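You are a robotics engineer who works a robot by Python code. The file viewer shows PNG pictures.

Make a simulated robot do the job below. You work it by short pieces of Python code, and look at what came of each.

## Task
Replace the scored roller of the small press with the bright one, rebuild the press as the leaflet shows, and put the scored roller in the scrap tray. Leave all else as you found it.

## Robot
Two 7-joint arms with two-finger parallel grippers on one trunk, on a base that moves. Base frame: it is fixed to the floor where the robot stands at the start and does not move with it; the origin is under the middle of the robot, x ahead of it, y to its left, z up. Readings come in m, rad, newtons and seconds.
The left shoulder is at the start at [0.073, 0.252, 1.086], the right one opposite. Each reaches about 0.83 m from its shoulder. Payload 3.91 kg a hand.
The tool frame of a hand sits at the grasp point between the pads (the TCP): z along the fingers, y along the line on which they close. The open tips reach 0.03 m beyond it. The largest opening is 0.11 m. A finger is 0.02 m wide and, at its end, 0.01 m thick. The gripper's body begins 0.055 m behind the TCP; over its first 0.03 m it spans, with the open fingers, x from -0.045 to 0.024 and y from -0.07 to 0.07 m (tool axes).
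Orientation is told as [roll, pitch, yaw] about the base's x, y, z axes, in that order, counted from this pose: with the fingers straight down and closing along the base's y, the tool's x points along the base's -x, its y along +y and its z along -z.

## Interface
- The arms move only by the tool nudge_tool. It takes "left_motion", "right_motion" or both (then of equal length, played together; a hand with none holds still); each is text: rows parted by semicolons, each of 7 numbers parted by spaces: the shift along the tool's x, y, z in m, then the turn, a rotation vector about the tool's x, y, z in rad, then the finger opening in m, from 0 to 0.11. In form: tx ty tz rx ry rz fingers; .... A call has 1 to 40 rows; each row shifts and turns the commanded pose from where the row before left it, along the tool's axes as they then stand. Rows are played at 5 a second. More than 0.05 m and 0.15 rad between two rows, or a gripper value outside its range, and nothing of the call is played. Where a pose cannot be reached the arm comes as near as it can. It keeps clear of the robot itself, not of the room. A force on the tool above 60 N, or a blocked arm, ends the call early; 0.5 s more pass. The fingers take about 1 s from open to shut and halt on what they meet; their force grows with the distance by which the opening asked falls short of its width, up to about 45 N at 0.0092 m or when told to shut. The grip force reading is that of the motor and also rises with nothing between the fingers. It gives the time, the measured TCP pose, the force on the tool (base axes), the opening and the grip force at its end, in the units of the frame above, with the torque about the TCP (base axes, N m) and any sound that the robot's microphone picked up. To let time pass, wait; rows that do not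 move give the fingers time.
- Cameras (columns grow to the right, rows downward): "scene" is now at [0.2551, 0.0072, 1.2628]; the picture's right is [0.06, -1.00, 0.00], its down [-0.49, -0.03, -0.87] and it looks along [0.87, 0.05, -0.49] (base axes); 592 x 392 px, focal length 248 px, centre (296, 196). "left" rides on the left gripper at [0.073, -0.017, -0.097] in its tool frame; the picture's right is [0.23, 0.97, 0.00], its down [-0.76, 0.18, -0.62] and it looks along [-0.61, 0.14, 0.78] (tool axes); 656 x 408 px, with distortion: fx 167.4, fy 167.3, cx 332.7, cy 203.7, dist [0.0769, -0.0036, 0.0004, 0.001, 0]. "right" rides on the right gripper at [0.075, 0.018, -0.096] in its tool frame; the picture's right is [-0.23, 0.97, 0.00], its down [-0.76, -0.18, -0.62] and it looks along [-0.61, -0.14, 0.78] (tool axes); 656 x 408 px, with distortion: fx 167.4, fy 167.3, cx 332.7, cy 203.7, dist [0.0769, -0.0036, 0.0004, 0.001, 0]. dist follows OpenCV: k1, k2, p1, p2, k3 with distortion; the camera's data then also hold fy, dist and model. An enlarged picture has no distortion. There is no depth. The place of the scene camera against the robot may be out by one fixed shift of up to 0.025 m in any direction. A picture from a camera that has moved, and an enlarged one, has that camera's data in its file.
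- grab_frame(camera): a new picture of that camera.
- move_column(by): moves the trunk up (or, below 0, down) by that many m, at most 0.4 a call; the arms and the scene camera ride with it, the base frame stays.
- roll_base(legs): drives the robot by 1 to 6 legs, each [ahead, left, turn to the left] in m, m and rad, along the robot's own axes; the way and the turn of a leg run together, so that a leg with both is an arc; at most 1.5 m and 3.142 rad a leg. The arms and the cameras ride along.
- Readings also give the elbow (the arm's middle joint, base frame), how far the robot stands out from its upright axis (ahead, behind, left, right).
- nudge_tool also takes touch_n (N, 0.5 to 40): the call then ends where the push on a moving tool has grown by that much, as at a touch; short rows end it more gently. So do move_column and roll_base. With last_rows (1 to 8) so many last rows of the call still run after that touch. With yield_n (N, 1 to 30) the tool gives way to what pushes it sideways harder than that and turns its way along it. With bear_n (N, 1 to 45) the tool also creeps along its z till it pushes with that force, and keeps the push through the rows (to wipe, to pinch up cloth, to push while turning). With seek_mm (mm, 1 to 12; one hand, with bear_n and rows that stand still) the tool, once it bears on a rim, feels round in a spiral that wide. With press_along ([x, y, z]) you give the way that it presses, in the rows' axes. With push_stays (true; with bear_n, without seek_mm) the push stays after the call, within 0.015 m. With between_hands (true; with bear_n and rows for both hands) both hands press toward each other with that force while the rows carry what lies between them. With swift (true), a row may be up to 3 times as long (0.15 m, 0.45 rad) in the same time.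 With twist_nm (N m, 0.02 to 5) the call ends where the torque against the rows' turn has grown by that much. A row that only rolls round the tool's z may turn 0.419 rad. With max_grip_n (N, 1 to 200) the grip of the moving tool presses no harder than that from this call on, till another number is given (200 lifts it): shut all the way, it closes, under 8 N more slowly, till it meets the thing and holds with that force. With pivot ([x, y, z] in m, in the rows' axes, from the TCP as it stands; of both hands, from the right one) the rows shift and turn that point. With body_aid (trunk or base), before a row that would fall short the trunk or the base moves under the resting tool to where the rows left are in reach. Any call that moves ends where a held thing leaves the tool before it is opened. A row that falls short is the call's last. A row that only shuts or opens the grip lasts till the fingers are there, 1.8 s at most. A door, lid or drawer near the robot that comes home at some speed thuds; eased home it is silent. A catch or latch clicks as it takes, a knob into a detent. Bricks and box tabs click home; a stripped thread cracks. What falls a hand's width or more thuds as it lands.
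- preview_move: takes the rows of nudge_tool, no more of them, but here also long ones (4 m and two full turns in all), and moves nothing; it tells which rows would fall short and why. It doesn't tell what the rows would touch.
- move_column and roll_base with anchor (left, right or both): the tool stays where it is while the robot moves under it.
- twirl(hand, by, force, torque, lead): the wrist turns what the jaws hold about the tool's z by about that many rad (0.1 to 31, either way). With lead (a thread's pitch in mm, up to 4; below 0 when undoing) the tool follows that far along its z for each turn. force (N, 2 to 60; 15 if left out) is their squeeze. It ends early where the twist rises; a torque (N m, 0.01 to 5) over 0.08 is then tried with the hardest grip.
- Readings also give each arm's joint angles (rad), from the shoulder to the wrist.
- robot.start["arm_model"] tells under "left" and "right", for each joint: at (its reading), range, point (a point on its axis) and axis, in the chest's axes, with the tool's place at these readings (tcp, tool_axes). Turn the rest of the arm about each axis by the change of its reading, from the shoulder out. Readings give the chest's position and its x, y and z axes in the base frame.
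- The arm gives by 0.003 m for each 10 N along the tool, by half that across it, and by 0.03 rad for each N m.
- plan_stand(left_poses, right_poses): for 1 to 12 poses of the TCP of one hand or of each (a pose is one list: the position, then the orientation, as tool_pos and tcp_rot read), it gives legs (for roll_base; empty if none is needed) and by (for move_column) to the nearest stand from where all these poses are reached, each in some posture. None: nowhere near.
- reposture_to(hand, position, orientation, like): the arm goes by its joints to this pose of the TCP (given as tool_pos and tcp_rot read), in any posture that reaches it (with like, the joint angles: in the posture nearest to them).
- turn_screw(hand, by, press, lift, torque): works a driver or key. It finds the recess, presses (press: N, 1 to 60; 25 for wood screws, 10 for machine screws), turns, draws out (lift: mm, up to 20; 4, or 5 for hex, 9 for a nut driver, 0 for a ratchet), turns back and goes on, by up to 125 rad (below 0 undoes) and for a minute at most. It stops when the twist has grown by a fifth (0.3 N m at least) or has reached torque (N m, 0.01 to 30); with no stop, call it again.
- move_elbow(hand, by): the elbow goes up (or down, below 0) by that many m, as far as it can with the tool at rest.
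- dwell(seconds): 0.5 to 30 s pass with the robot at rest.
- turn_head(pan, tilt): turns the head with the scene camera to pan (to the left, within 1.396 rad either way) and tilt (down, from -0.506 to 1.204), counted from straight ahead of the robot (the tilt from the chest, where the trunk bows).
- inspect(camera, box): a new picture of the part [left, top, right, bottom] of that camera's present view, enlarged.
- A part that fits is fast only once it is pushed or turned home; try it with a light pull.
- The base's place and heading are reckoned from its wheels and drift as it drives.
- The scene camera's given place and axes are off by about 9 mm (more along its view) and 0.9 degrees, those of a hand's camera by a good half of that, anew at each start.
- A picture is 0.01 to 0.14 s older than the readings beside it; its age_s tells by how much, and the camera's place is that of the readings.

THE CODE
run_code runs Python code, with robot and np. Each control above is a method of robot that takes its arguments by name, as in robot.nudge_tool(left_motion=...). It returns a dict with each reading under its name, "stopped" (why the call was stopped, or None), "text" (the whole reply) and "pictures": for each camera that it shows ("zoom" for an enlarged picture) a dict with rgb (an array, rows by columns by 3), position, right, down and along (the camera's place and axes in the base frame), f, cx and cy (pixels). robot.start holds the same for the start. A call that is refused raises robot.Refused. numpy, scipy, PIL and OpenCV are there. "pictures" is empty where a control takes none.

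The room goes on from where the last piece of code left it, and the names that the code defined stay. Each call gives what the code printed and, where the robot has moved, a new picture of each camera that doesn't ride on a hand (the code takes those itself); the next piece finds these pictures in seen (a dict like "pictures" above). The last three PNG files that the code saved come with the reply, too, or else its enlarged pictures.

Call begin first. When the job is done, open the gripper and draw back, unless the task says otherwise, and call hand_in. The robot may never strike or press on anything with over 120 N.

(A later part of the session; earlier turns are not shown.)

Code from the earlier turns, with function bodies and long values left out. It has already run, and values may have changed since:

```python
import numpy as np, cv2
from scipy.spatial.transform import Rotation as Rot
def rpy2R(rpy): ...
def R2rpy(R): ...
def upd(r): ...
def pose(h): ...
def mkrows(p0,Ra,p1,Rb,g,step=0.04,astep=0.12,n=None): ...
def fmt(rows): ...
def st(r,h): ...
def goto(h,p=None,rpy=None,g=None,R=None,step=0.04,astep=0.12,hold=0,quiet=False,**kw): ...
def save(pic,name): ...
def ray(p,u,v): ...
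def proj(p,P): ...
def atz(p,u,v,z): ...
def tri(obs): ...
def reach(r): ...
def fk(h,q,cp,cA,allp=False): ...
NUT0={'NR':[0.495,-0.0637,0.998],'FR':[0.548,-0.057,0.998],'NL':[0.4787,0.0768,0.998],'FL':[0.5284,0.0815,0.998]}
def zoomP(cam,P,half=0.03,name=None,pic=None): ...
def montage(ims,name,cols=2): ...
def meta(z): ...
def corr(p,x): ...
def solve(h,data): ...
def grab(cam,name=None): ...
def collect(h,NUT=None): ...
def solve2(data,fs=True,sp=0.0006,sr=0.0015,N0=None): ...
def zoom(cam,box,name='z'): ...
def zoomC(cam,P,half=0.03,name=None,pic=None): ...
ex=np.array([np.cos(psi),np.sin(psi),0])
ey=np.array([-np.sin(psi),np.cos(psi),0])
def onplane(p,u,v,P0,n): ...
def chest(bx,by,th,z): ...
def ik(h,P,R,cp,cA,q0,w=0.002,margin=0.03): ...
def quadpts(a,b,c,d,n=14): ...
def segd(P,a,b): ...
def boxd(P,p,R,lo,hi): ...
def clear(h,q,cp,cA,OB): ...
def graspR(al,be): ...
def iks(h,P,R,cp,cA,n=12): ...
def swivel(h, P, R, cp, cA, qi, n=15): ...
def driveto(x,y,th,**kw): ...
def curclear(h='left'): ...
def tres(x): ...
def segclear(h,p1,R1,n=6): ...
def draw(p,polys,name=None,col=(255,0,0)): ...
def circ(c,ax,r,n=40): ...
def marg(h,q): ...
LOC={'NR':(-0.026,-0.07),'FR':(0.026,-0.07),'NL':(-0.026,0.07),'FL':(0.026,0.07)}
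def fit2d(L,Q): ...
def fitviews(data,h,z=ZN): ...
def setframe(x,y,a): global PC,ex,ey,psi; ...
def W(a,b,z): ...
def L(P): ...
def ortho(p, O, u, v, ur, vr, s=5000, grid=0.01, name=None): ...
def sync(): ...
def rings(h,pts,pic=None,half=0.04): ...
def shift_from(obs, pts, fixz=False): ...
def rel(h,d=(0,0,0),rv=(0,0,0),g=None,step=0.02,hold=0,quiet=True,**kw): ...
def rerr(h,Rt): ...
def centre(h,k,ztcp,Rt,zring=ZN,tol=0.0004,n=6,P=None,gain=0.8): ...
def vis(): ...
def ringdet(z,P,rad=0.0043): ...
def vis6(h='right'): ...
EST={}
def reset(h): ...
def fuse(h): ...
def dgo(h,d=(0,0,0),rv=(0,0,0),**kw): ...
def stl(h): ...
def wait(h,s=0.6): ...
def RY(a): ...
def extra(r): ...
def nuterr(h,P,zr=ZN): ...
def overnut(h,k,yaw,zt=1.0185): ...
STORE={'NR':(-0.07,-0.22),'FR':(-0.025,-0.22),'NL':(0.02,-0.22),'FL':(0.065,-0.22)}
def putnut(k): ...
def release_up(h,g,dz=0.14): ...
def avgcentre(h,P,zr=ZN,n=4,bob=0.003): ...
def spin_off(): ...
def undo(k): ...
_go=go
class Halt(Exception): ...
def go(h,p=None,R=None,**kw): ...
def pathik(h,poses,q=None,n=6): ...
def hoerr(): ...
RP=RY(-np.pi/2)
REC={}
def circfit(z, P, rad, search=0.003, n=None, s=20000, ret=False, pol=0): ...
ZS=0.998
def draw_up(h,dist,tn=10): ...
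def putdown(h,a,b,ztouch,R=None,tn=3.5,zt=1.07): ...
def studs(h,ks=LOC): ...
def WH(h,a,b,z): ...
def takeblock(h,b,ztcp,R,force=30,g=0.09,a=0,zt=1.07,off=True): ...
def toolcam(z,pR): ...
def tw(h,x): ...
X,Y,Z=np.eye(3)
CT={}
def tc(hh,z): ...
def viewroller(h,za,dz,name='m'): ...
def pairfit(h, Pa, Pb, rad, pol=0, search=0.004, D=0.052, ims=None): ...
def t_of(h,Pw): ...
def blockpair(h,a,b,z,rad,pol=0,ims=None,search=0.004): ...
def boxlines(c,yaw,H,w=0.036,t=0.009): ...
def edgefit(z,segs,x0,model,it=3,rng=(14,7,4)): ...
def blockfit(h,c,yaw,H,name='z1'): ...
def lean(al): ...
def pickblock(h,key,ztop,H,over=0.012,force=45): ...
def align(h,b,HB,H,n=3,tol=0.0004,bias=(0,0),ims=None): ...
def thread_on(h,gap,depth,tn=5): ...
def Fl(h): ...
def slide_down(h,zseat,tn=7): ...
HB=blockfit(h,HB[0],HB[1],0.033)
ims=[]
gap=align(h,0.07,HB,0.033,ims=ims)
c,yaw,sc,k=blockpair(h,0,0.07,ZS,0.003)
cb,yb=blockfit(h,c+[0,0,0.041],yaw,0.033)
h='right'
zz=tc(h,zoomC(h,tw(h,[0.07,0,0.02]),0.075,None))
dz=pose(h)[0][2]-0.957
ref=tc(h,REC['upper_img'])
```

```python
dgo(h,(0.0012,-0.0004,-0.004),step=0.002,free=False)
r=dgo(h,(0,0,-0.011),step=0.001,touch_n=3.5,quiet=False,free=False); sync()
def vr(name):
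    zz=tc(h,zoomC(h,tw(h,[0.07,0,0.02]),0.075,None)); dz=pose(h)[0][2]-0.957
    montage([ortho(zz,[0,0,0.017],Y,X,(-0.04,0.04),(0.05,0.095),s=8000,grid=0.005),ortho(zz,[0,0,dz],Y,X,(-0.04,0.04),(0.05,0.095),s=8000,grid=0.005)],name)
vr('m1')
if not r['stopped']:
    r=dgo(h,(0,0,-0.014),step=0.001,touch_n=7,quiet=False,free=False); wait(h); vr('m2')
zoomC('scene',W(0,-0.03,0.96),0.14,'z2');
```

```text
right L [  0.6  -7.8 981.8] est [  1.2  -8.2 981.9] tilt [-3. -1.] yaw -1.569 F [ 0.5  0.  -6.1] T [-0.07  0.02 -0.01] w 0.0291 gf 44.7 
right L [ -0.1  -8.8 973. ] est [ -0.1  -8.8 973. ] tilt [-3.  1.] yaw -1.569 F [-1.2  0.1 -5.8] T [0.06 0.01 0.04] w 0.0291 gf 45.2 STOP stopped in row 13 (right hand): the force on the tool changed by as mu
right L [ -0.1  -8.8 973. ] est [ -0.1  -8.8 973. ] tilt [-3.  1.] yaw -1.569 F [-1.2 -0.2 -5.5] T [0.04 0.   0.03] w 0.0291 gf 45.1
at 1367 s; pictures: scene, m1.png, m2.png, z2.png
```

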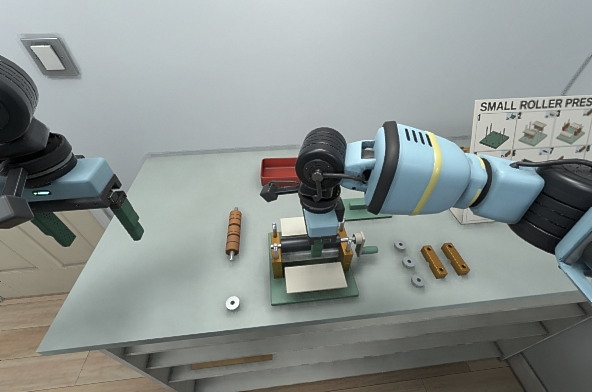

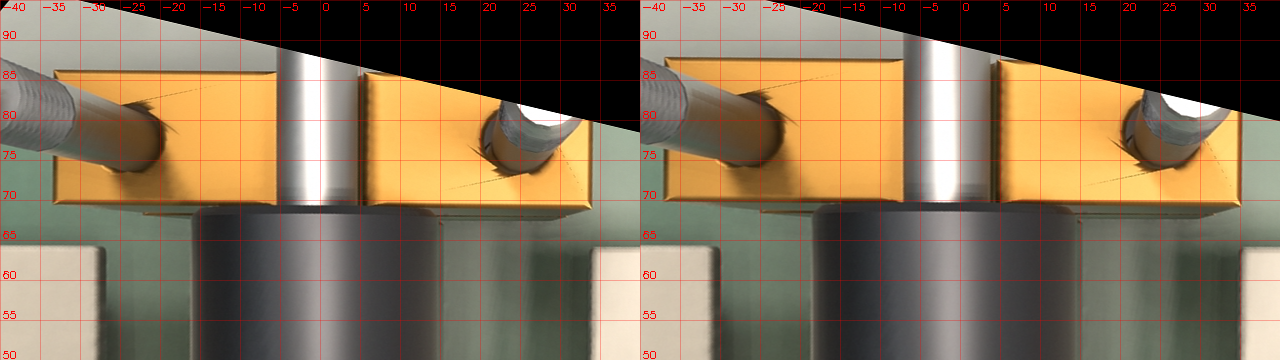

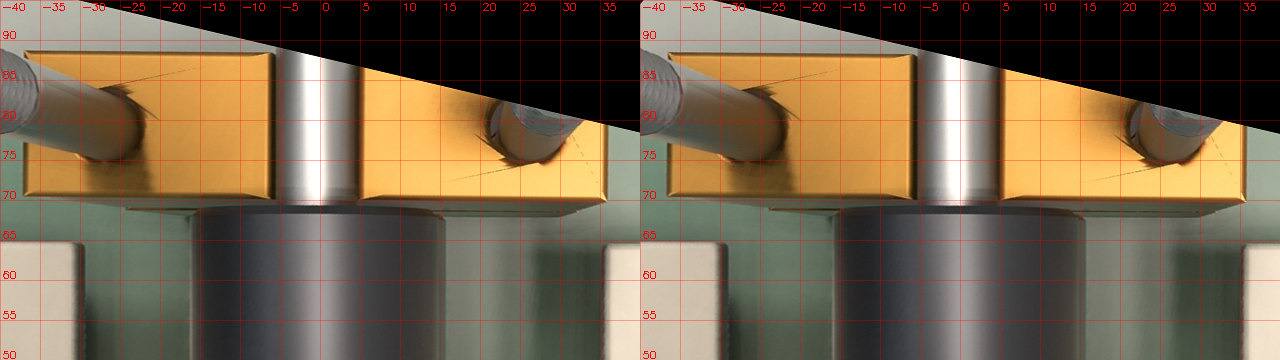

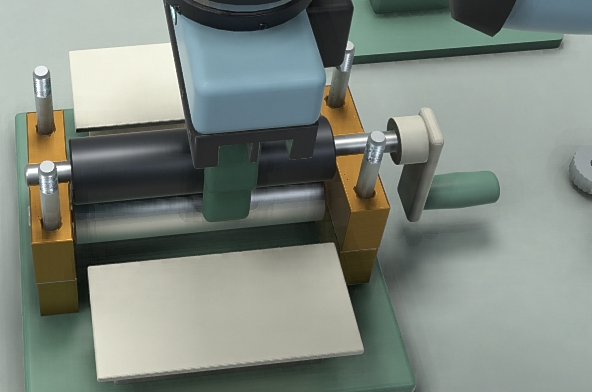

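```python
dgo(h,(0,0,-0.001),free=False); go(h,g=0.034,hold=3,free=False); go(h,g=0.045,hold=2,free=False); wait(h)
dgo(h,(0,0,0.035),step=0.006,touch_n=5); go(h,W(0,-0.008,1.06)); go(h,W(-0.03,-0.325,1.05))
HB=pickblock(h,'capL',0.8995,0.020,over=0.014)
```

```text
right L [ -0.5  -9.3 973.4] est [ -0.1  -8.8 972. ] tilt [-3. -0.] yaw -1.567 F [ 0.6  0.9 -0.5] T [-0.02  0.04  0.01] w 0.0449 gf 0.1 
on table [-2.2  0.2 42.1] 0.011 [4.2, 4.4] 1.003
right L [ -28.3 -327.4  911.6] est [ -29.3 -327.1  911.7] tilt [ 4. -2.] yaw -1.579 F [-0.9  0.4  0. ] T [-0.02 -0.02  0.  ] w 0.0713 gf 44.8 
block [ 0.92 -0.18 12.54] -0.0063 res 0.4
at 1385 s; pictures: scene, m.png, z1.png
```

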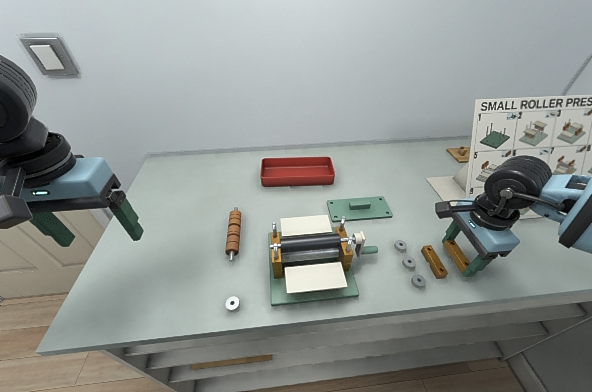

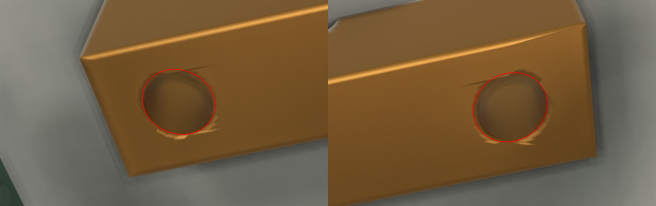

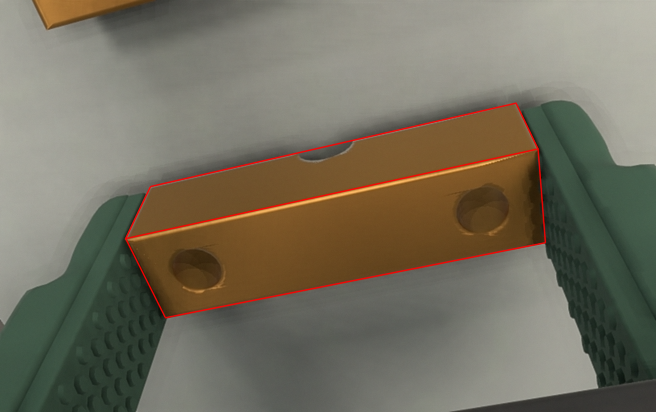

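```python
go(h,W(-0.01,-0.32,0.95),step=0.008); go(h,W(0.0,-0.2,1.055),step=0.008); go(h,W(0,0.0,1.06),step=0.015); go(h,WH(h,0,0.07,1.068),step=0.012); sync()
HB=blockfit(h,HB[0],HB[1],0.020); ims=[]
gap=align(h,0.07,HB,0.020,ims=ims); montage(ims[-2:],'m')
r=thread_on(h,gap,0)
if not r['stopped']:
    r=_go(h,hold=4,bear_n=8,seek_mm=2,free=False)
zoomC(h,W(0,0.075,0.965),0.07,'z3');
```

```text
block [ 0.98 -0.25 12.29] -0.007 res 0.47
err [-1.72  1.54] gap 38.0 yaw -0.0012 [6.2, 6.8] 0.997
err [ 0.5  -1.18] gap 37.7 yaw -0.0012 [5.9, 8.3] 0.996
err [-0.55  0.5 ] gap 37.0 yaw -0.0022 [5.8, 7.0] 1.006
right L [   1.5   69.1 1029.1] est [   1.5   69.1 1029.1] tilt [ 1. -4.] yaw -1.581 F [-1.  -2.1  0.2] T [-0.1   0.04  0.06] w 0.0713 gf 44.9 STOP stopped in row 8 (right hand): the force on the tool changed by as muc
at 1404 s; pictures: scene, z1.png, m.png, z3.png
```

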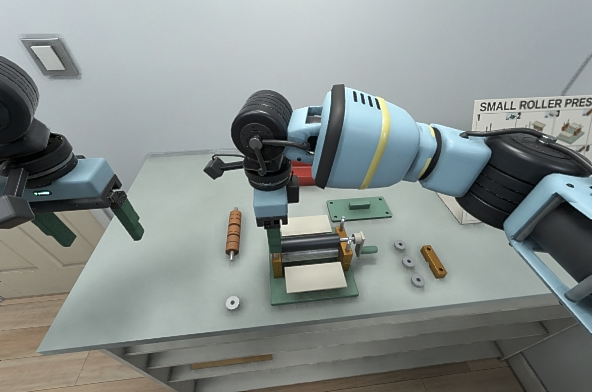

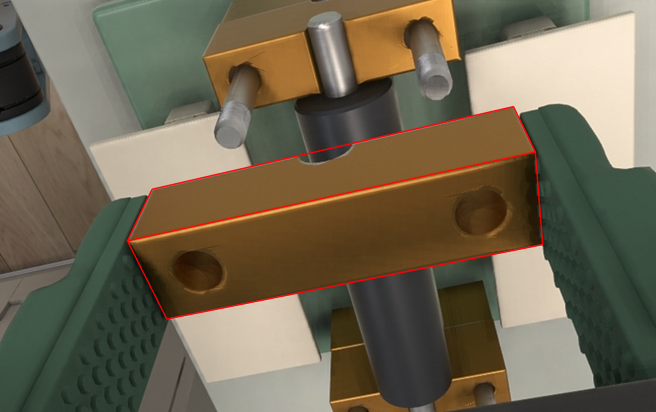

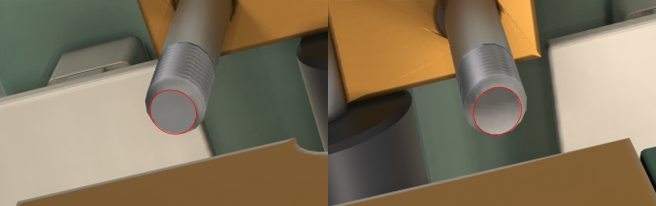

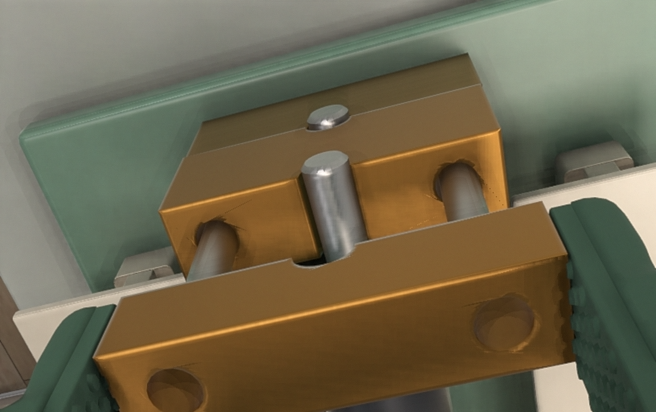

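```python
dgo(h,(-0.0003,-0.0009,0),free=False)
r=_go(h,hold=4,bear_n=8,seek_mm=2,free=False)
zoomC(h,W(0,0.075,0.965),0.07,'z3');
```

```text
>> ['the right tool went since the first touch: [-0.0001, -0.0006, -0.0131]']
right L [   0.5   69.3 1016.4] est [   0.5   69.3 1016.4] tilt [-1.  5.] yaw -1.588 F [ 0.5 -1.   0.3] T [0.01 0.05 0.03] w 0.0713 gf 44.4 STOP stopped in row 5 (right hand): it sank and bears again, or is held fro
at 1407 s; pictures: scene, z3.png
```

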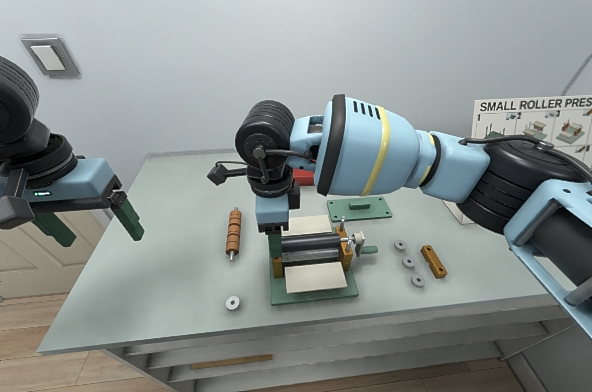

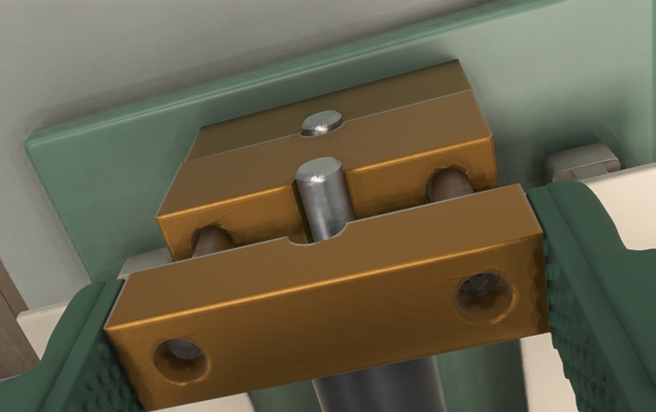

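```python
def seekdown(h,zseat,n=3,F=8):
    for i in range(n):
        r=_go(h,hold=4,bear_n=F,seek_mm=2,free=False)
        if pose(h)[0][2]<zseat+0.003: return True
    return False
ok=seekdown(h,0.957+0.0323); print(ok)
zoomC(h,W(0,0.075,0.965),0.07,'z3');
```

```text
>> ['the right tool went since the first touch: [0.0003, -0.0007, -0.0263]']
right L [  0.6  68.9 989.4] est [  0.6  68.9 989.4] tilt [ 1. 19.] yaw -1.58 F [ 0.2  0.5 -0.3] T [ 0.02 -0.06  0.01] w 0.0713 gf 44.7 STOP stopped in row 5 (right hand): it sank and bears again, or is held fro
True
at 1413 s; pictures: scene, z3.png
```

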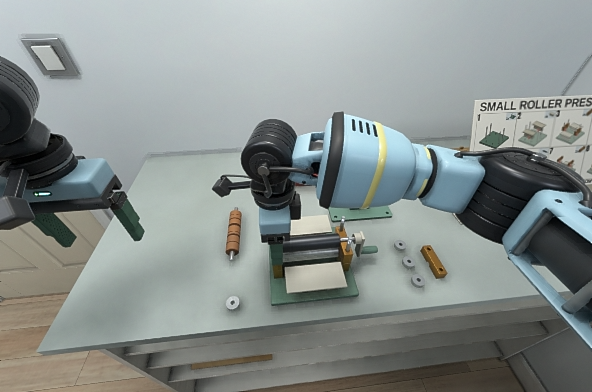

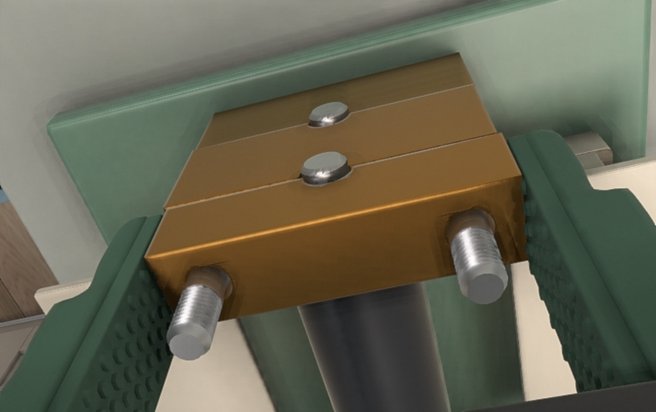

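```python
def letgo_check(h,b,H,depth,name):
    go(h,g=0.078,hold=3,free=False); go(h,g=0.09,hold=2,free=False)
    dgo(h,(0,0,0.025),step=0.006,touch_n=5); go(h,WH(h,0,b,1.045),RP); sync()
    c,yaw,sc,k=blockpair(h,0,b,ZS,0.003); cb,yb=blockfit(h,c+[0,0,depth],yaw,H,name); print('top below studs',((cb-c)*1000).round(1),sc,round(k,3))
letgo_check(h,0.07,0.020,0.021,'zc')
go(h,W(0,0.07,1.06)); go(h,W(-0.03,-0.275,1.06))
HB=pickblock(h,'capR',0.8995,0.020,over=0.014)
go(h,W(-0.01,-0.275,0.95),step=0.008); go(h,W(0.0,-0.18,1.055),step=0.008); go(h,WH(h,0,-0.07,1.068),step=0.012); sync()
HB=blockfit(h,HB[0],HB[1],0.020); ims=[]
def align(h,b,HB,H,n=3,ims=None):
    es=[];tot=np.zeros(2)
    for i in range(n):
        c,yaw,sc,k=blockpair(h,0,b,ZS,0.003,ims=ims); R=pose(h)[1]; d=R@(c-HB[0]-[0,0,H]); e=np.array([d@ex,d@ey]); dy=yaw-HB[1]
        print('err',(e*1000).round(2),'gap',round(-d[2]*1000,1),'yaw',round(dy,4),sc,round(k,3))
        if abs(k-1)>0.02 or abs(dy)>0.04 or np.abs(e).max()>0.005: raise Halt('fit')
        g=1/(i+1); dgo(h,(e[0]*g,e[1]*g,-0.0015),rv=(0,0,-dy*g),free=False); sync()
    return -d[2]-0.0015
gap=align(h,-0.07,HB,0.020,ims=ims); montage(ims[-2:],'m')
r=thread_on(h,gap,0)
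ok=seekdown(h,0.957+HB[0][2]+0.02); print(ok)
zoomC(h,W(0,-0.07,0.965),0.07,'z3');
```

```text
block [-0.05  0.51 69.44] 0.0038 res 0.39
top below studs [ 0.   0.4 21. ] [5.6, 8.4] 0.995
on table [-0.1 -0.7 41.1] 0.003 [4.3, 4.8] 1.006
right L [ -29.  -274.8  912.7] est [ -30.6 -275.1  912.4] tilt [-1. -0.] yaw -1.57 F [-0.8  0.4  0.2] T [ 0.01 -0.05  0.  ] w 0.0713 gf 44.8 
block [ 0.93 -0.2  12.54] 0.0026 res 0.38
block [ 0.64 -0.11 12.83] 0.0011 res 0.42
err [-0.64 -0.88] gap 36.0 yaw 0.0007 [7.7, 8.1] 0.996
err [0.51 0.19] gap 34.0 yaw -0.0002 [7.9, 7.6] 0.996
err [0.38 0.19] gap 32.5 yaw -0.0002 [7.7, 7.7] 0.992
right L [   1.8  -70.1 1022.2] est [   0.2  -70.7 1024.4] tilt [-1. -0.] yaw -1.57 F [-0.2  0.1 -1.7] T [0.05 0.02 0.03] w 0.0713 gf 44.9 
  >> ['the right tool went since the first touch: [-0.0005, -0.0009, -0.0264]']
right L [  0.6 -71.7 988.7] est [  0.6 -71.7 988.7] tilt [-3. -2.] yaw -1.57 F [ 0.2 -0.2 -0.5] T [ 0.04 -0.04  0.02] w 0.0713 gf 44.3 STOP stopped in row 5 (right hand): it sank and bears again, or is held fro
True
at 1453 s; pictures: scene, z1.png, m.png, z3.png
```

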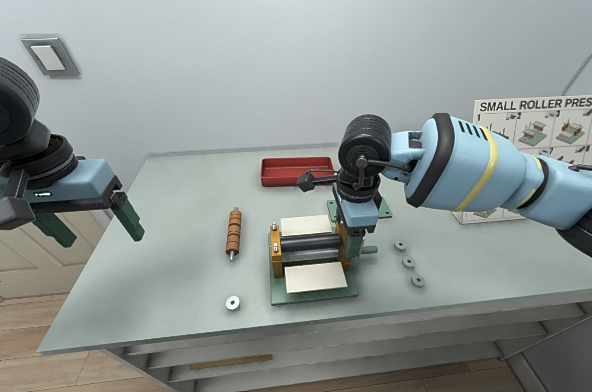

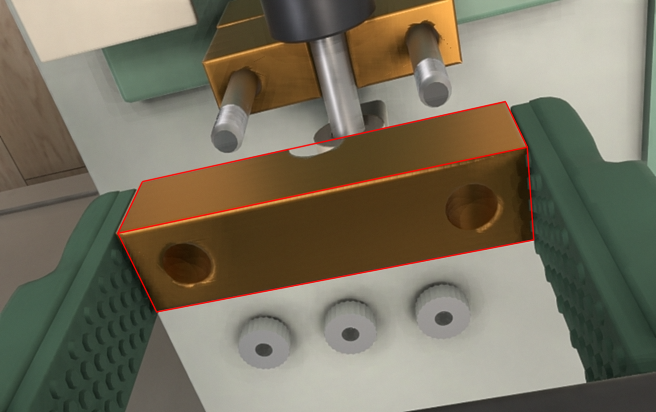

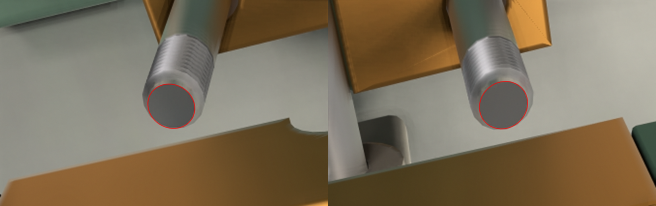

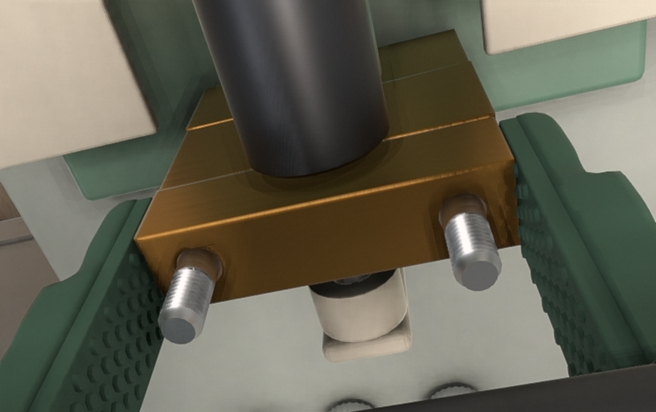

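```python
letgo_check(h,-0.07,0.020,0.021,'zc')
go(h,W(0,-0.07,1.06)); a,b=0.1503,-0.159
go(h,W(a,b,1.04),RP,g=0.035); go(h,W(a,b,0.98)); go(h,W(a,b,0.945),step=0.012); sync()
ims=[]; c,yaw,sc,k=blockpair(h,a,b+0.07,0.8875,0.0048,ims=ims); print((c*1000).round(1),round(yaw,4),sc,round(k,3))
cc=c-Rot.from_euler('z',yaw).apply([0.07,0,0]); d=pose(h)[1]@cc; print(d)
if abs(k-1)>0.02 or np.abs(d[:2]).max()>0.005: raise Halt('fit')
dgo(h,(d@ex,d@ey,0),rv=(0,0,-yaw),free=False)
r=go(h,W(*L(EST[h][0])[:2],0.9205),step=0.003,touch_n=4,free=False)
go(h,g=0.0,max_grip_n=45,hold=3,free=False); wait(h)
dgo(h,(0,0,0.012),step=0.004); sync()
HP=pairfit(h,np.array([0.07,-0.026,0.033]),np.array([0.07,0.026,0.033]),0.0048,ims=ims); print(HP); montage(ims,'m',4)
```

```text
block [-0.59  1.2  68.9 ] 0.0047 res 0.27
top below studs [-0.1  0.1 20.5] [7.2, 7.3] 0.993
[68.1  0.9 56.1] 0.0057 [4.6, 5.4] 1.003
[ 0.0008 -0.0019 -0.0561]
right L [ 151.2 -160.2  921.1] est [ 151.  -160.5  920.5] tilt [1. 6.] yaw -1.576 F [ 0.3 -0.2 -0.5] T [ 0.03 -0.05 -0.04] w 0.0156 gf 45.0 
(array([ 0.0707, -0.0005,  0.0344]), np.float64(-0.011661278963421173), [4.7, 5.5], np.float64(1.0106212715055833))
at 1468 s; pictures: scene, zc.png, m.png
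```

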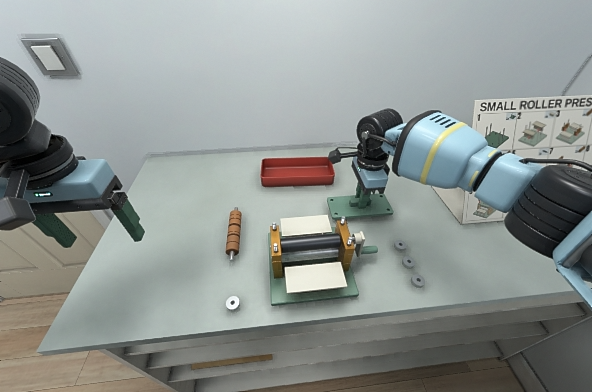

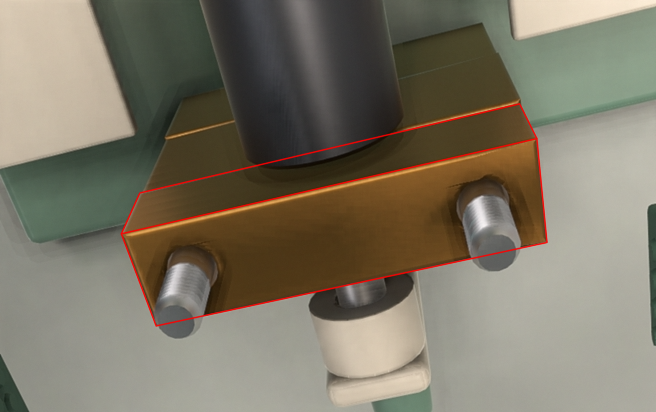

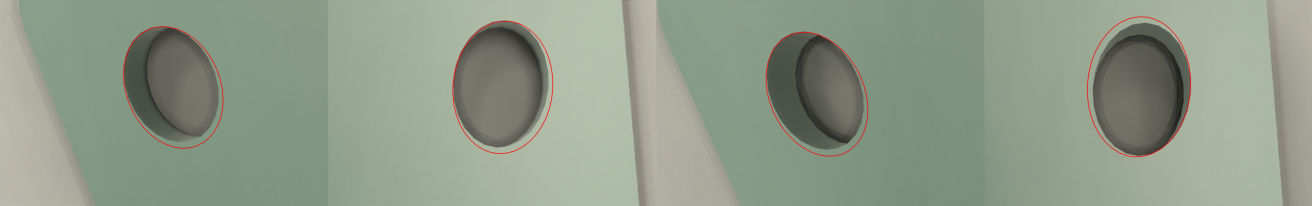

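```python
ims=[]; HP=pairfit(h,np.array([0.0705,-0.026,0.0335]),np.array([0.0705,0.026,0.0335]),0.0045,ims=ims,search=0.002); print(HP)
go(h,W(0.15,-0.16,1.05),step=0.008); go(h,WH(h,0,0,1.05),RP,step=0.012); 
for zz in (1.047,1.0445): go(h,WH(h,0,-0.0005,zz),step=0.003)
sync(); stl(h)
HP=pairfit(h,np.array([0.0705,-0.026,0.0335]),np.array([0.0705,0.026,0.0335]),0.0045,ims=ims,search=0.002); print(HP)
SP=blockpair(h,0,0.07,ZS,0.003,pol=-1,ims=ims,search=0.003); print(SP)
montage(ims,'m',2); zoomC('scene',W(0,0,1.0),0.12,'z2');
```

```text
(array([ 0.0707, -0.0003,  0.0338]), np.float64(-0.000963390838753709), [10.4, 11.7], np.float64(1.0019263173185404))
right L [  -0.5    1.  1045.1] est [   0.1   -0.  1044.6] tilt [2. 2.] yaw -1.569 F [-0.1 -0.2 -3.5] T [0.   0.02 0.02] w 0.0156 gf 44.9 
(array([ 0.0707, -0.0003,  0.0338]), np.float64(-0.0009633908387537092), [9.4, 10.9], np.float64(1.0019263173185404))
(array([0.0692, 0.0004, 0.0465]), np.float64(0.0008728028106076927), [4.0, 11.4], np.float64(0.9952166153531061))
at 1477 s; pictures: scene, m.png, z2.png
```

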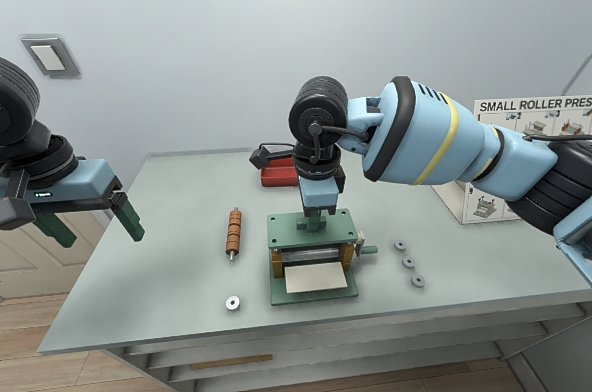

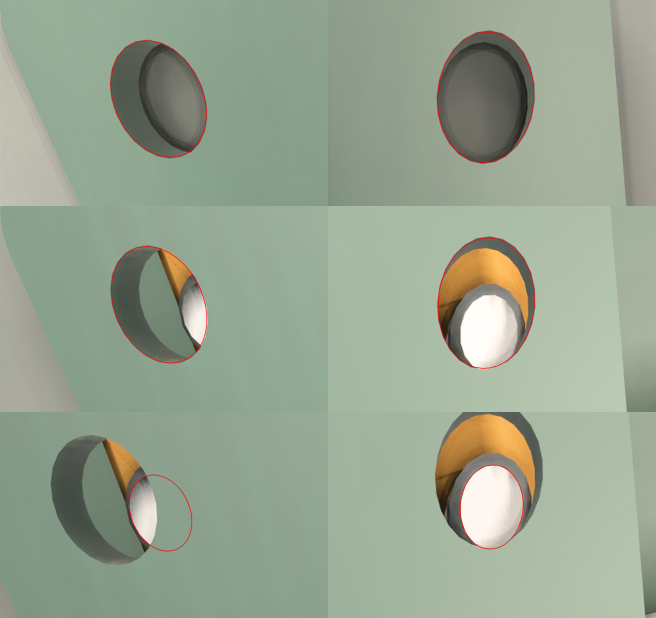

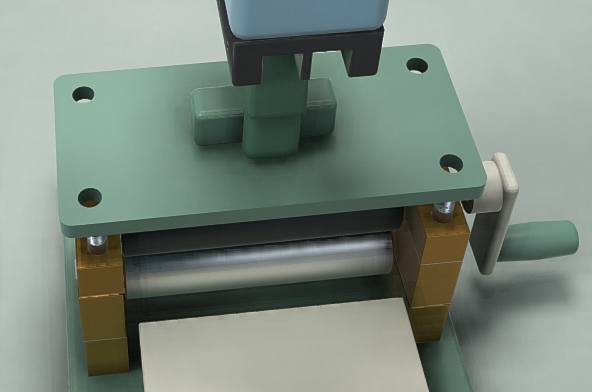

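```python
def plerr():
    SP=blockpair(h,0,0.07,ZS,0.003,pol=-1,search=0.003); d=pose(h)[1]@(SP[0]-HP[0]); print('err',(np.array([d@ex,d@ey,d[2]])*1000).round(2),round(SP[1]-HP[1],4),SP[2],round(SP[3],3)); return np.array([d@ex,d@ey]),SP[1]-HP[1]
dgo(h,(0.0006,-0.0013,-0.002),free=False); sync(); e,dy=plerr()
if np.abs(e).max()<0.002: dgo(h,(e[0]*0.6,e[1]*0.6,-0.001),free=False); sync(); plerr()
r=dgo(h,(0,0,-0.009),step=0.001,touch_n=4,quiet=False,free=False); sync(); plerr()
zoomC('scene',W(0,0,1.0),0.12,'z2');
```

```text
err [  0.73  -0.39 -10.78] 0.0028 [4.1, 13.6] 0.997
err [-0.38 -0.33 -9.94] 0.0028 [4.1, 15.7] 0.993
right L [   1.3   -1.2 1032.6] est [   1.1   -1.5 1032.6] tilt [2. 2.] yaw -1.569 F [ 0.   0.8 -2.8] T [-0.01  0.    0.  ] w 0.0156 gf 44.7 
err [-0.23  0.64 -0.61] 0.0028 [15.0, 16.0] 0.997
at 1482 s; pictures: scene, z2.png
```

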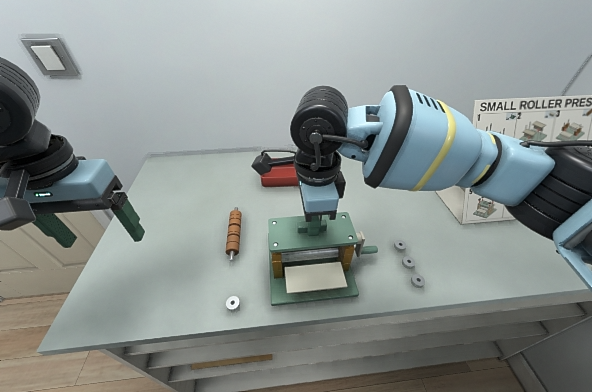

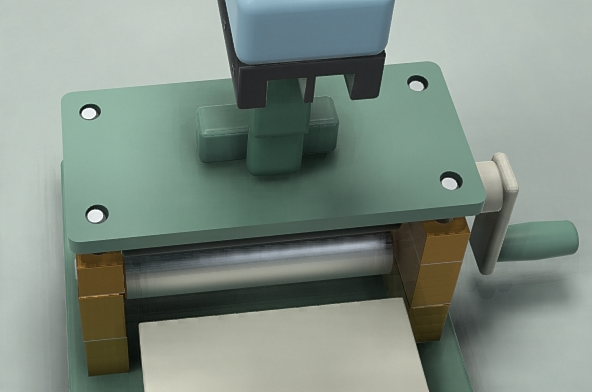

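```python
dgo(h,(0,0.0005,0),rv=(0,0,-0.0025),free=False)
r=dgo(h,(0,0,-0.018),step=0.001,touch_n=6,quiet=False,free=False); wait(h); plerr()
if pose(h)[0][2]>1.0215: print(seekdown(h,1.019)); sync(); plerr()
zoomC('scene',W(0,0,1.0),0.12,'z2');
```

```text
right L [   0.4   -1.1 1025. ] est [   0.4   -1.1 1025. ] tilt [1. 7.] yaw -1.567 F [ 0.4 -1.2 -1.7] T [ 0.02 -0.    0.01] w 0.0156 gf 45.5 STOP stopped in row 11 (right hand): the force on the tool changed by as mu
right L [   0.4   -1.1 1025. ] est [   0.4   -1.1 1025. ] tilt [1. 7.] yaw -1.567 F [ 0.1  1.3 -3.7] T [-0.02  0.01 -0.01] w 0.0156 gf 44.8 
err [-0.41 -0.76  5.77] 0.0029 [14.6, 15.2] 1.004
  >> ['the right tool went since the first touch: [-0.0011, -0.0004, -0.0065]']
right L [   0.3   -0.6 1019.8] est [   0.3   -0.6 1019.8] tilt [-1.  7.] yaw -1.57 F [ 0.4 -0.3 -3.5] T [-0.02  0.01  0.04] w 0.0156 gf 44.9 STOP stopped in row 5 (right hand): it sank and bears again, or is held fro
True
err [ 0.63 -0.53 12.27] 0.0027 [14.4, 14.8] 0.992
at 1491 s; pictures: scene, z2.png
```

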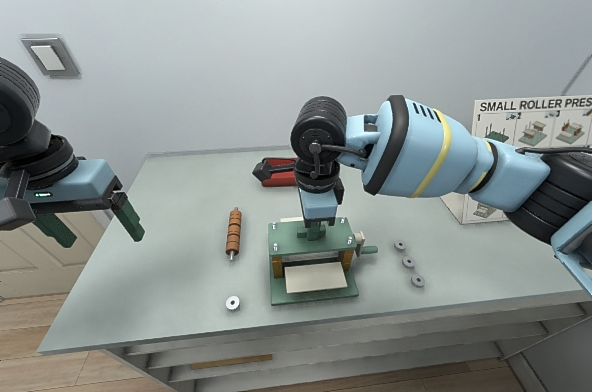

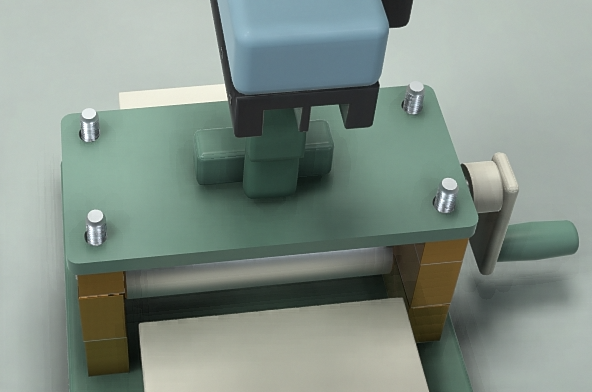

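```python
go(h,g=0.022,hold=3,free=False); go(h,g=0.035,hold=2,free=False); dgo(h,(0,0,0.025),step=0.006,touch_n=5)
go(h,W(0,0,1.07),RP); go(h,W(0.0,-0.22,1.05),RY(0),g=0.042)
a1=zoomC('scene',W(-0.036,0.07,0.95),0.07,None); a2=zoomC('scene',W(-0.036,-0.07,0.95),0.07,None); montage([a1['rgb'],a2['rgb']],'m0')
def tzoom(h,P,half):
    pic=grab(h); uv=proj(tc(h,pic),P)[0]; d=np.linalg.norm(P-CT[h]['position']); hw=max(pic['f']*half/d,8); H_,W_=pic['rgb'].shape[:2]
    box=[max(0,uv[0]-hw),max(0,uv[1]-hw*0.63),min(W_,uv[0]+hw),min(H_,uv[1]+hw*0.63)]
    return tc(h,robot.inspect(camera=h,box=[int(round(b)) for b in box])['pictures']['zoom'])
def single(h,P,rad,search=0.004,pol=0,ims=None,half=0.03):
    P=np.array(P,float); z=tzoom(h,P,half); Xc,sc=circfit(z,P,rad,search=search,n=(X,Y),pol=pol)
    if ims is not None: ims.append(draw(z,[circ(Xc,Z,rad),circ(Xc,Z,0.013)]))
    return Xc,sc
ZT=0.8797
def picknut(h,k,force=20):
    a,b=STORE[k]; ims=[]
    go(h,W(a,b,1.03),RY(0),g=0.042); go(h,W(a,b,0.97)); go(h,W(a,b,0.945),step=0.012); go(h,W(a,b,0.93),step=0.008); sync()
    c,sc=single(h,t_of(h,W(a,b,ZT+0.014)),0.0043,search=0.006,ims=ims); d=pose(h)[1]@c; print('nut',(c*1000).round(1),round(sc,1))
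    dgo(h,(d@ex,d@ey,0),free=False)
    r=dgo(h,(0,0,-0.024),step=0.002,touch_n=3,free=False)
    if not r['stopped']: raise Halt('no table')
    dgo(h,(0,0,0.002),free=False)
    go(h,g=0.0,max_grip_n=force,hold=3,free=False); wait(h)
    dgo(h,(0,0,0.012),step=0.004); sync()
    c,sc=single(h,[0,0,0.018],0.0043,ims=ims); print('in hand',(c*1000).round(1),round(sc,1)); montage(ims,'m'); return c
HN=picknut(h,'NL')
```

```text
nut [ 1.2  1.2 36.5] 12.2
right L [  19.2 -219.7  910. ] est [  19.2 -219.7  910. ] tilt [3. 3.] yaw -0.003 F [ 0.5 -1.  -0.2] T [-0.02  0.   -0.02] w 0.0427 gf 0.1 STOP stopped in row 12 (right hand): the force on the tool changed by as mu
right L [  19.1 -220.   911.3] est [  19.2 -219.7  912. ] tilt [3. 0.] yaw 0.001 F [-0.  -0.2 -0.5] T [ 0.01 -0.04 -0.05] w 0.0246 gf 17.5 
in hand [ 0.8 -0.1 18. ] 7.1
at 1511 s; pictures: scene, m0.png, m.png
```

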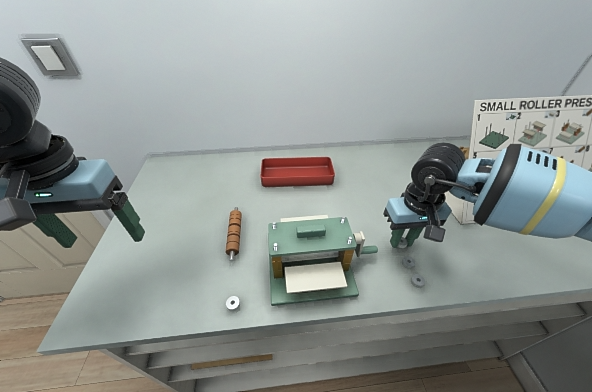

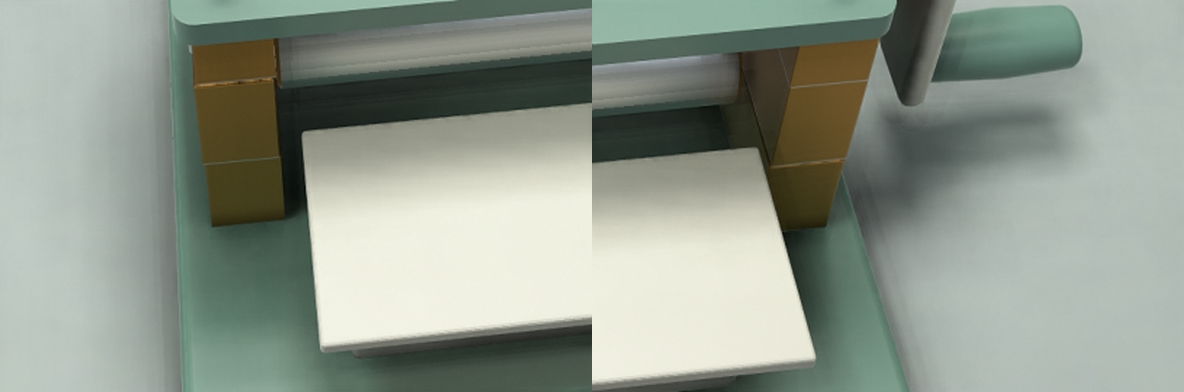

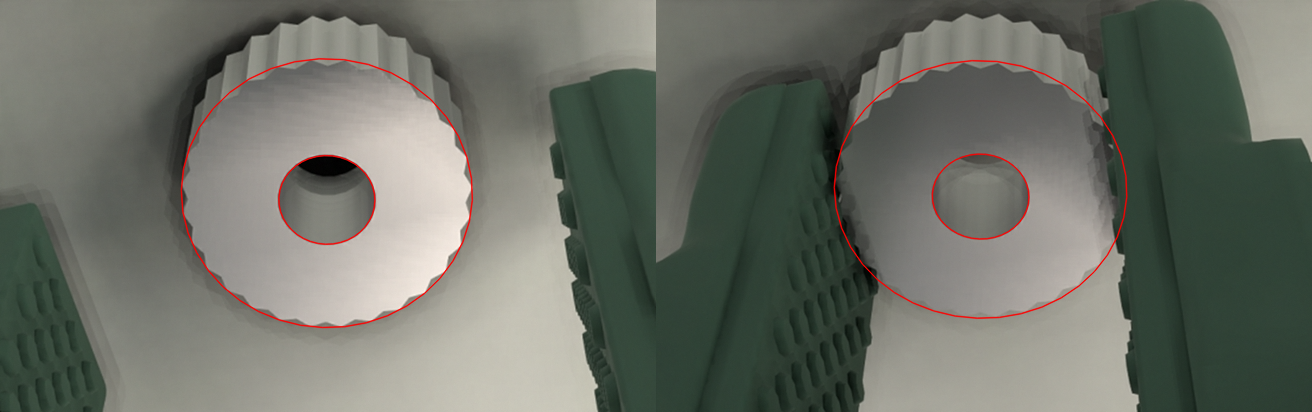

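```python
def nut_on(h,k,HN):
    a,b=LOC[k]; p=L(EST[h][0])
    go(h,W(p[0],p[1],0.96),step=0.008); go(h,W(p[0],p[1]*0.75,1.05),step=0.008); go(h,WH(h,a,b,1.066),step=0.012); sync()
    ims=[]; HN,sc=single(h,HN,0.0043,search=0.003,ims=ims); print('in hand',(HN*1000).round(1),round(sc,1))
    for i in range(3):
        c,sc=single(h,t_of(h,W(a,b,ZS)),0.003,search=0.004,ims=ims if i==2 else None,half=0.025); d=pose(h)[1]@(c-HN-[0,0,0.014]); e=np.array([d@ex,d@ey])
        print('err',(e*1000).round(2),round(-d[2]*1000,1),round(sc,1))
        if np.abs(e).max()>0.005: montage(ims,'m'); raise Halt('fit')
        g=1/(i+1); dgo(h,(e[0]*g,e[1]*g,0.0015 if i==0 else -0.0015),free=False); sync()
    montage(ims,'m')
    go(h,W(*L(EST[h][0])[:2],1.034),step=0.004,free=False)
    r=dgo(h,(0,0,-0.018),step=0.001,touch_n=3,free=False); wait(h); return r
r=nut_on(h,'NL',HN)
zoomC('scene',NUT0['NL'],0.05,'z2'); save(tzoom(h,np.array([0,0,0.02]),0.035),'z1')
```

```text
>> ['heard: thud']
right L [  19.8 -181.7 1024. ] est [  19.8 -181.7 1024. ] tilt [7. 1.] yaw -0.002 F [-0.4  0.7  0.2] T [0.05 0.02 0.01] w 0.0095 gf 0.1 STOP stopped in row 12 (right hand): the held thing left the tool; the comm
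Traceback (most recent call last):
  File "code126", line 13, in <module>
    r=nut_on(h,'NL',HN)
  File "code126", line 3, in nut_on
    go(h,W(p[0],p[1],0.96),step=0.008); go(h,W(p[0],p[1]*0.75,1.05),step=0.008); go(h,WH(h,a,b,1.066),step=0.012); sync()
                                        ~~^^^^^^^^^^^^^^^^^^^^^^^^^^^^^^^^^^^^^
  File "code70", line 6, in go
    if 'out of reach' in r['text'] or (r['stopped'] and not ('as much as was asked' in r['stopped'])) and not kw.get('bear_n'): raise Halt(r['stopped'] or 'short')
                                                                                                                                ^^^^^^^^^^^^^^^^^^^^^^^^^^^^^^^^^^^
Halt: stopped in row 12 (right hand): the held thing left the tool; the commanded pose is now the measured one
at 1515 s; pictures: scene
```

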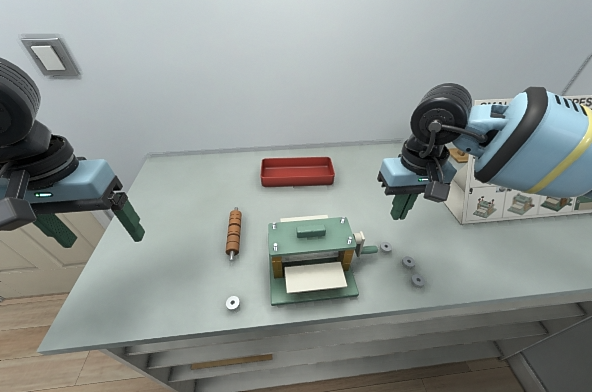

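```python
reset(h); go(h,W(0.03,-0.19,1.0),RY(0),g=0.06); sync()
z=zoomC(h,W(0.02,-0.175,0.89),0.09,'z1')
ortho(z,W(0,0,ZT+0.014),-ey,ex,(0.13,0.24),(-0.04,0.07),s=6000,name='o1')
zoomC('scene',W(0.01,-0.17,0.89),0.08,'z2');
```

```text
at 1516 s; pictures: scene, z1.png, o1.png, z2.png
```

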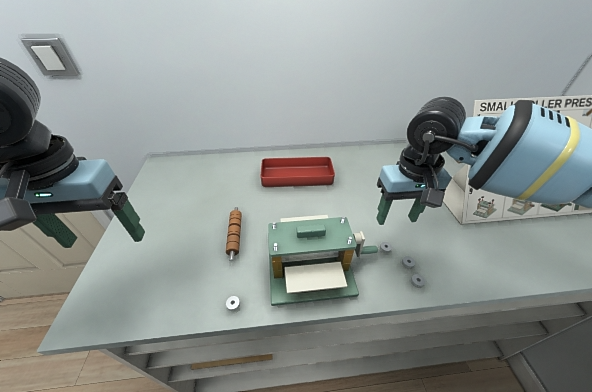

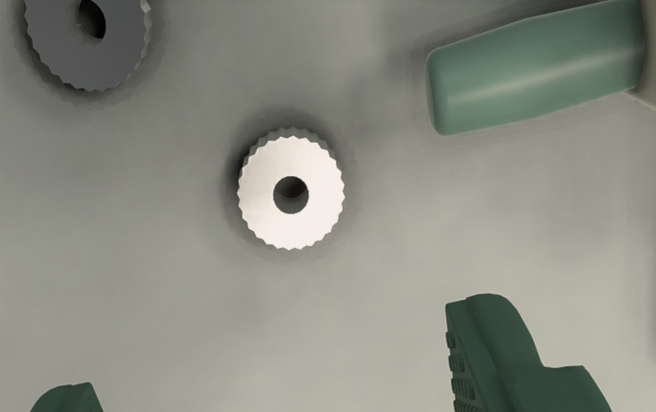

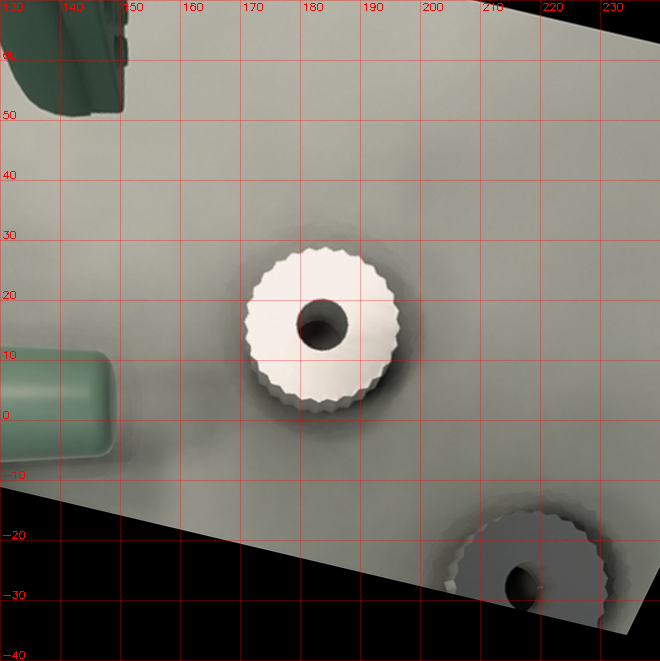

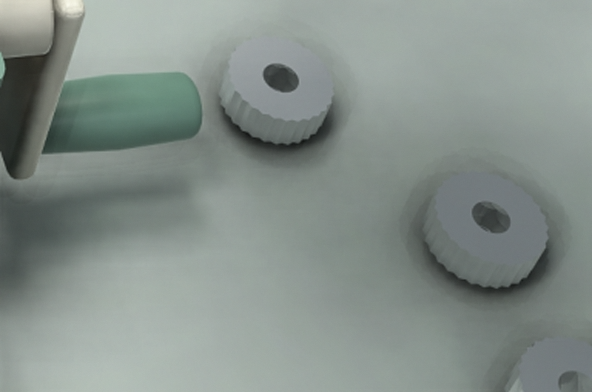

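```python
def picknut(h,k,force=25,yaw=0,g=0.04):
    a,b=STORE[k]; ims=[]
    go(h,W(a,b,1.03),RY(yaw),g=g); go(h,W(a,b,0.97)); r=go(h,W(a,b,0.93),step=0.005,touch_n=4); sync()
    if r['stopped']: raise Halt('touch')
    c,sc=single(h,t_of(h,W(a,b,ZT+0.014)),0.0043,search=0.006,ims=ims); d=pose(h)[1]@c; print('nut',(c*1000).round(1),round(sc,1))
    dgo(h,(d@ex,d@ey,0),free=False)
    r=dgo(h,(0,0,-0.024),step=0.002,touch_n=3,free=False)
    if not r['stopped'] or pose(h)[0][2]>0.914: raise Halt('no table')
    dgo(h,(0,0,0.002),free=False)
    go(h,g=0.0,max_grip_n=force,hold=3,free=False); wait(h)
    dgo(h,(0,0,0.012),step=0.004); sync()
    c,sc=single(h,[0,0,0.018],0.0043,ims=ims); print('in hand',(c*1000).round(1),round(sc,1)); montage(ims,'m0'); return c
def nut_on(h,k,HN,yaw=0):
    a,b=LOC[k]; p=L(EST[h][0]); sb=np.sign(p[1])
    go(h,W(0.03,sb*0.215,0.945),step=0.008); go(h,W(0.03,sb*0.215,1.05),RY(yaw),step=0.008); go(h,WH(h,a,b,1.066),step=0.012); sync()
    ims=[]; HN,sc=single(h,HN,0.0043,search=0.003,ims=ims); print('in hand',(HN*1000).round(1),round(sc,1))
    for i in range(3):
        c,sc=single(h,t_of(h,W(a,b,ZS)),0.003,search=0.004,ims=ims if i==2 else None,half=0.025); d=pose(h)[1]@(c-HN-[0,0,0.014]); e=np.array([d@ex,d@ey])
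        print('err',(e*1000).round(2),round(-d[2]*1000,1),round(sc,1))
        if np.abs(e).max()>0.005: montage(ims,'m'); raise Halt('fit')
        g=1/(i+1); dgo(h,(e[0]*g,e[1]*g,0.0015 if i==0 else -0.0015),free=False); sync()
    montage(ims,'m')
    go(h,W(*L(EST[h][0])[:2],1.034),step=0.004,free=False)
    r=dgo(h,(0,0,-0.018),step=0.001,touch_n=3,free=False); wait(h); return r
STORE['NL']=(0.016,-0.1835)
HN=picknut(h,'NL',yaw=-0.8)
r=nut_on(h,'NL',HN)
save(tzoom(h,np.array([0,0,0.02]),0.035),'z1')
```

```text
nut [-1.6  0.  35.8] 4.3
right L [  18.7 -185.5  909.3] est [  18.7 -185.5  909.3] tilt [-2.  1.] yaw -0.8 F [0.1 0.5 1.1] T [ 0.02 -0.    0.  ] w 0.0402 gf 0.1 STOP stopped in row 12 (right hand): the force on the tool changed by as mu
right L [  18.4 -185.9  912.1] est [  18.7 -185.5  911.3] tilt [-1. -1.] yaw -0.8 F [ 0.  -0.7  0.2] T [ 0.01 -0.01 -0.02] w 0.0249 gf 22.4 
in hand [ 1.8 -0.4 18. ] 4.0
in hand [ 1.7 -0.3 18. ] 11.9
err [1.11 0.45] 34.9 13.3
err [-0.2  -0.31] 36.3 14.4
err [-1.08 -0.11] 35.5 14.4
right L [ -24.7   71.9 1030.2] est [ -24.7   71.9 1030.2] tilt [2. 3.] yaw -0.004 F [0.9 0.6 0.3] T [ 0.04 -0.03  0.  ] w 0.0249 gf 22.6 STOP stopped in row 7 (right hand): the force on the tool changed by as muc
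right L [ -24.7   71.9 1030.2] est [ -24.7   71.9 1030.2] tilt [2. 3.] yaw -0.004 F [-0.8 -0.5  0.1] T [-0.02  0.02 -0.03] w 0.0249 gf 22.3
at 1547 s; pictures: scene, m0.png, m.png, z1.png
```

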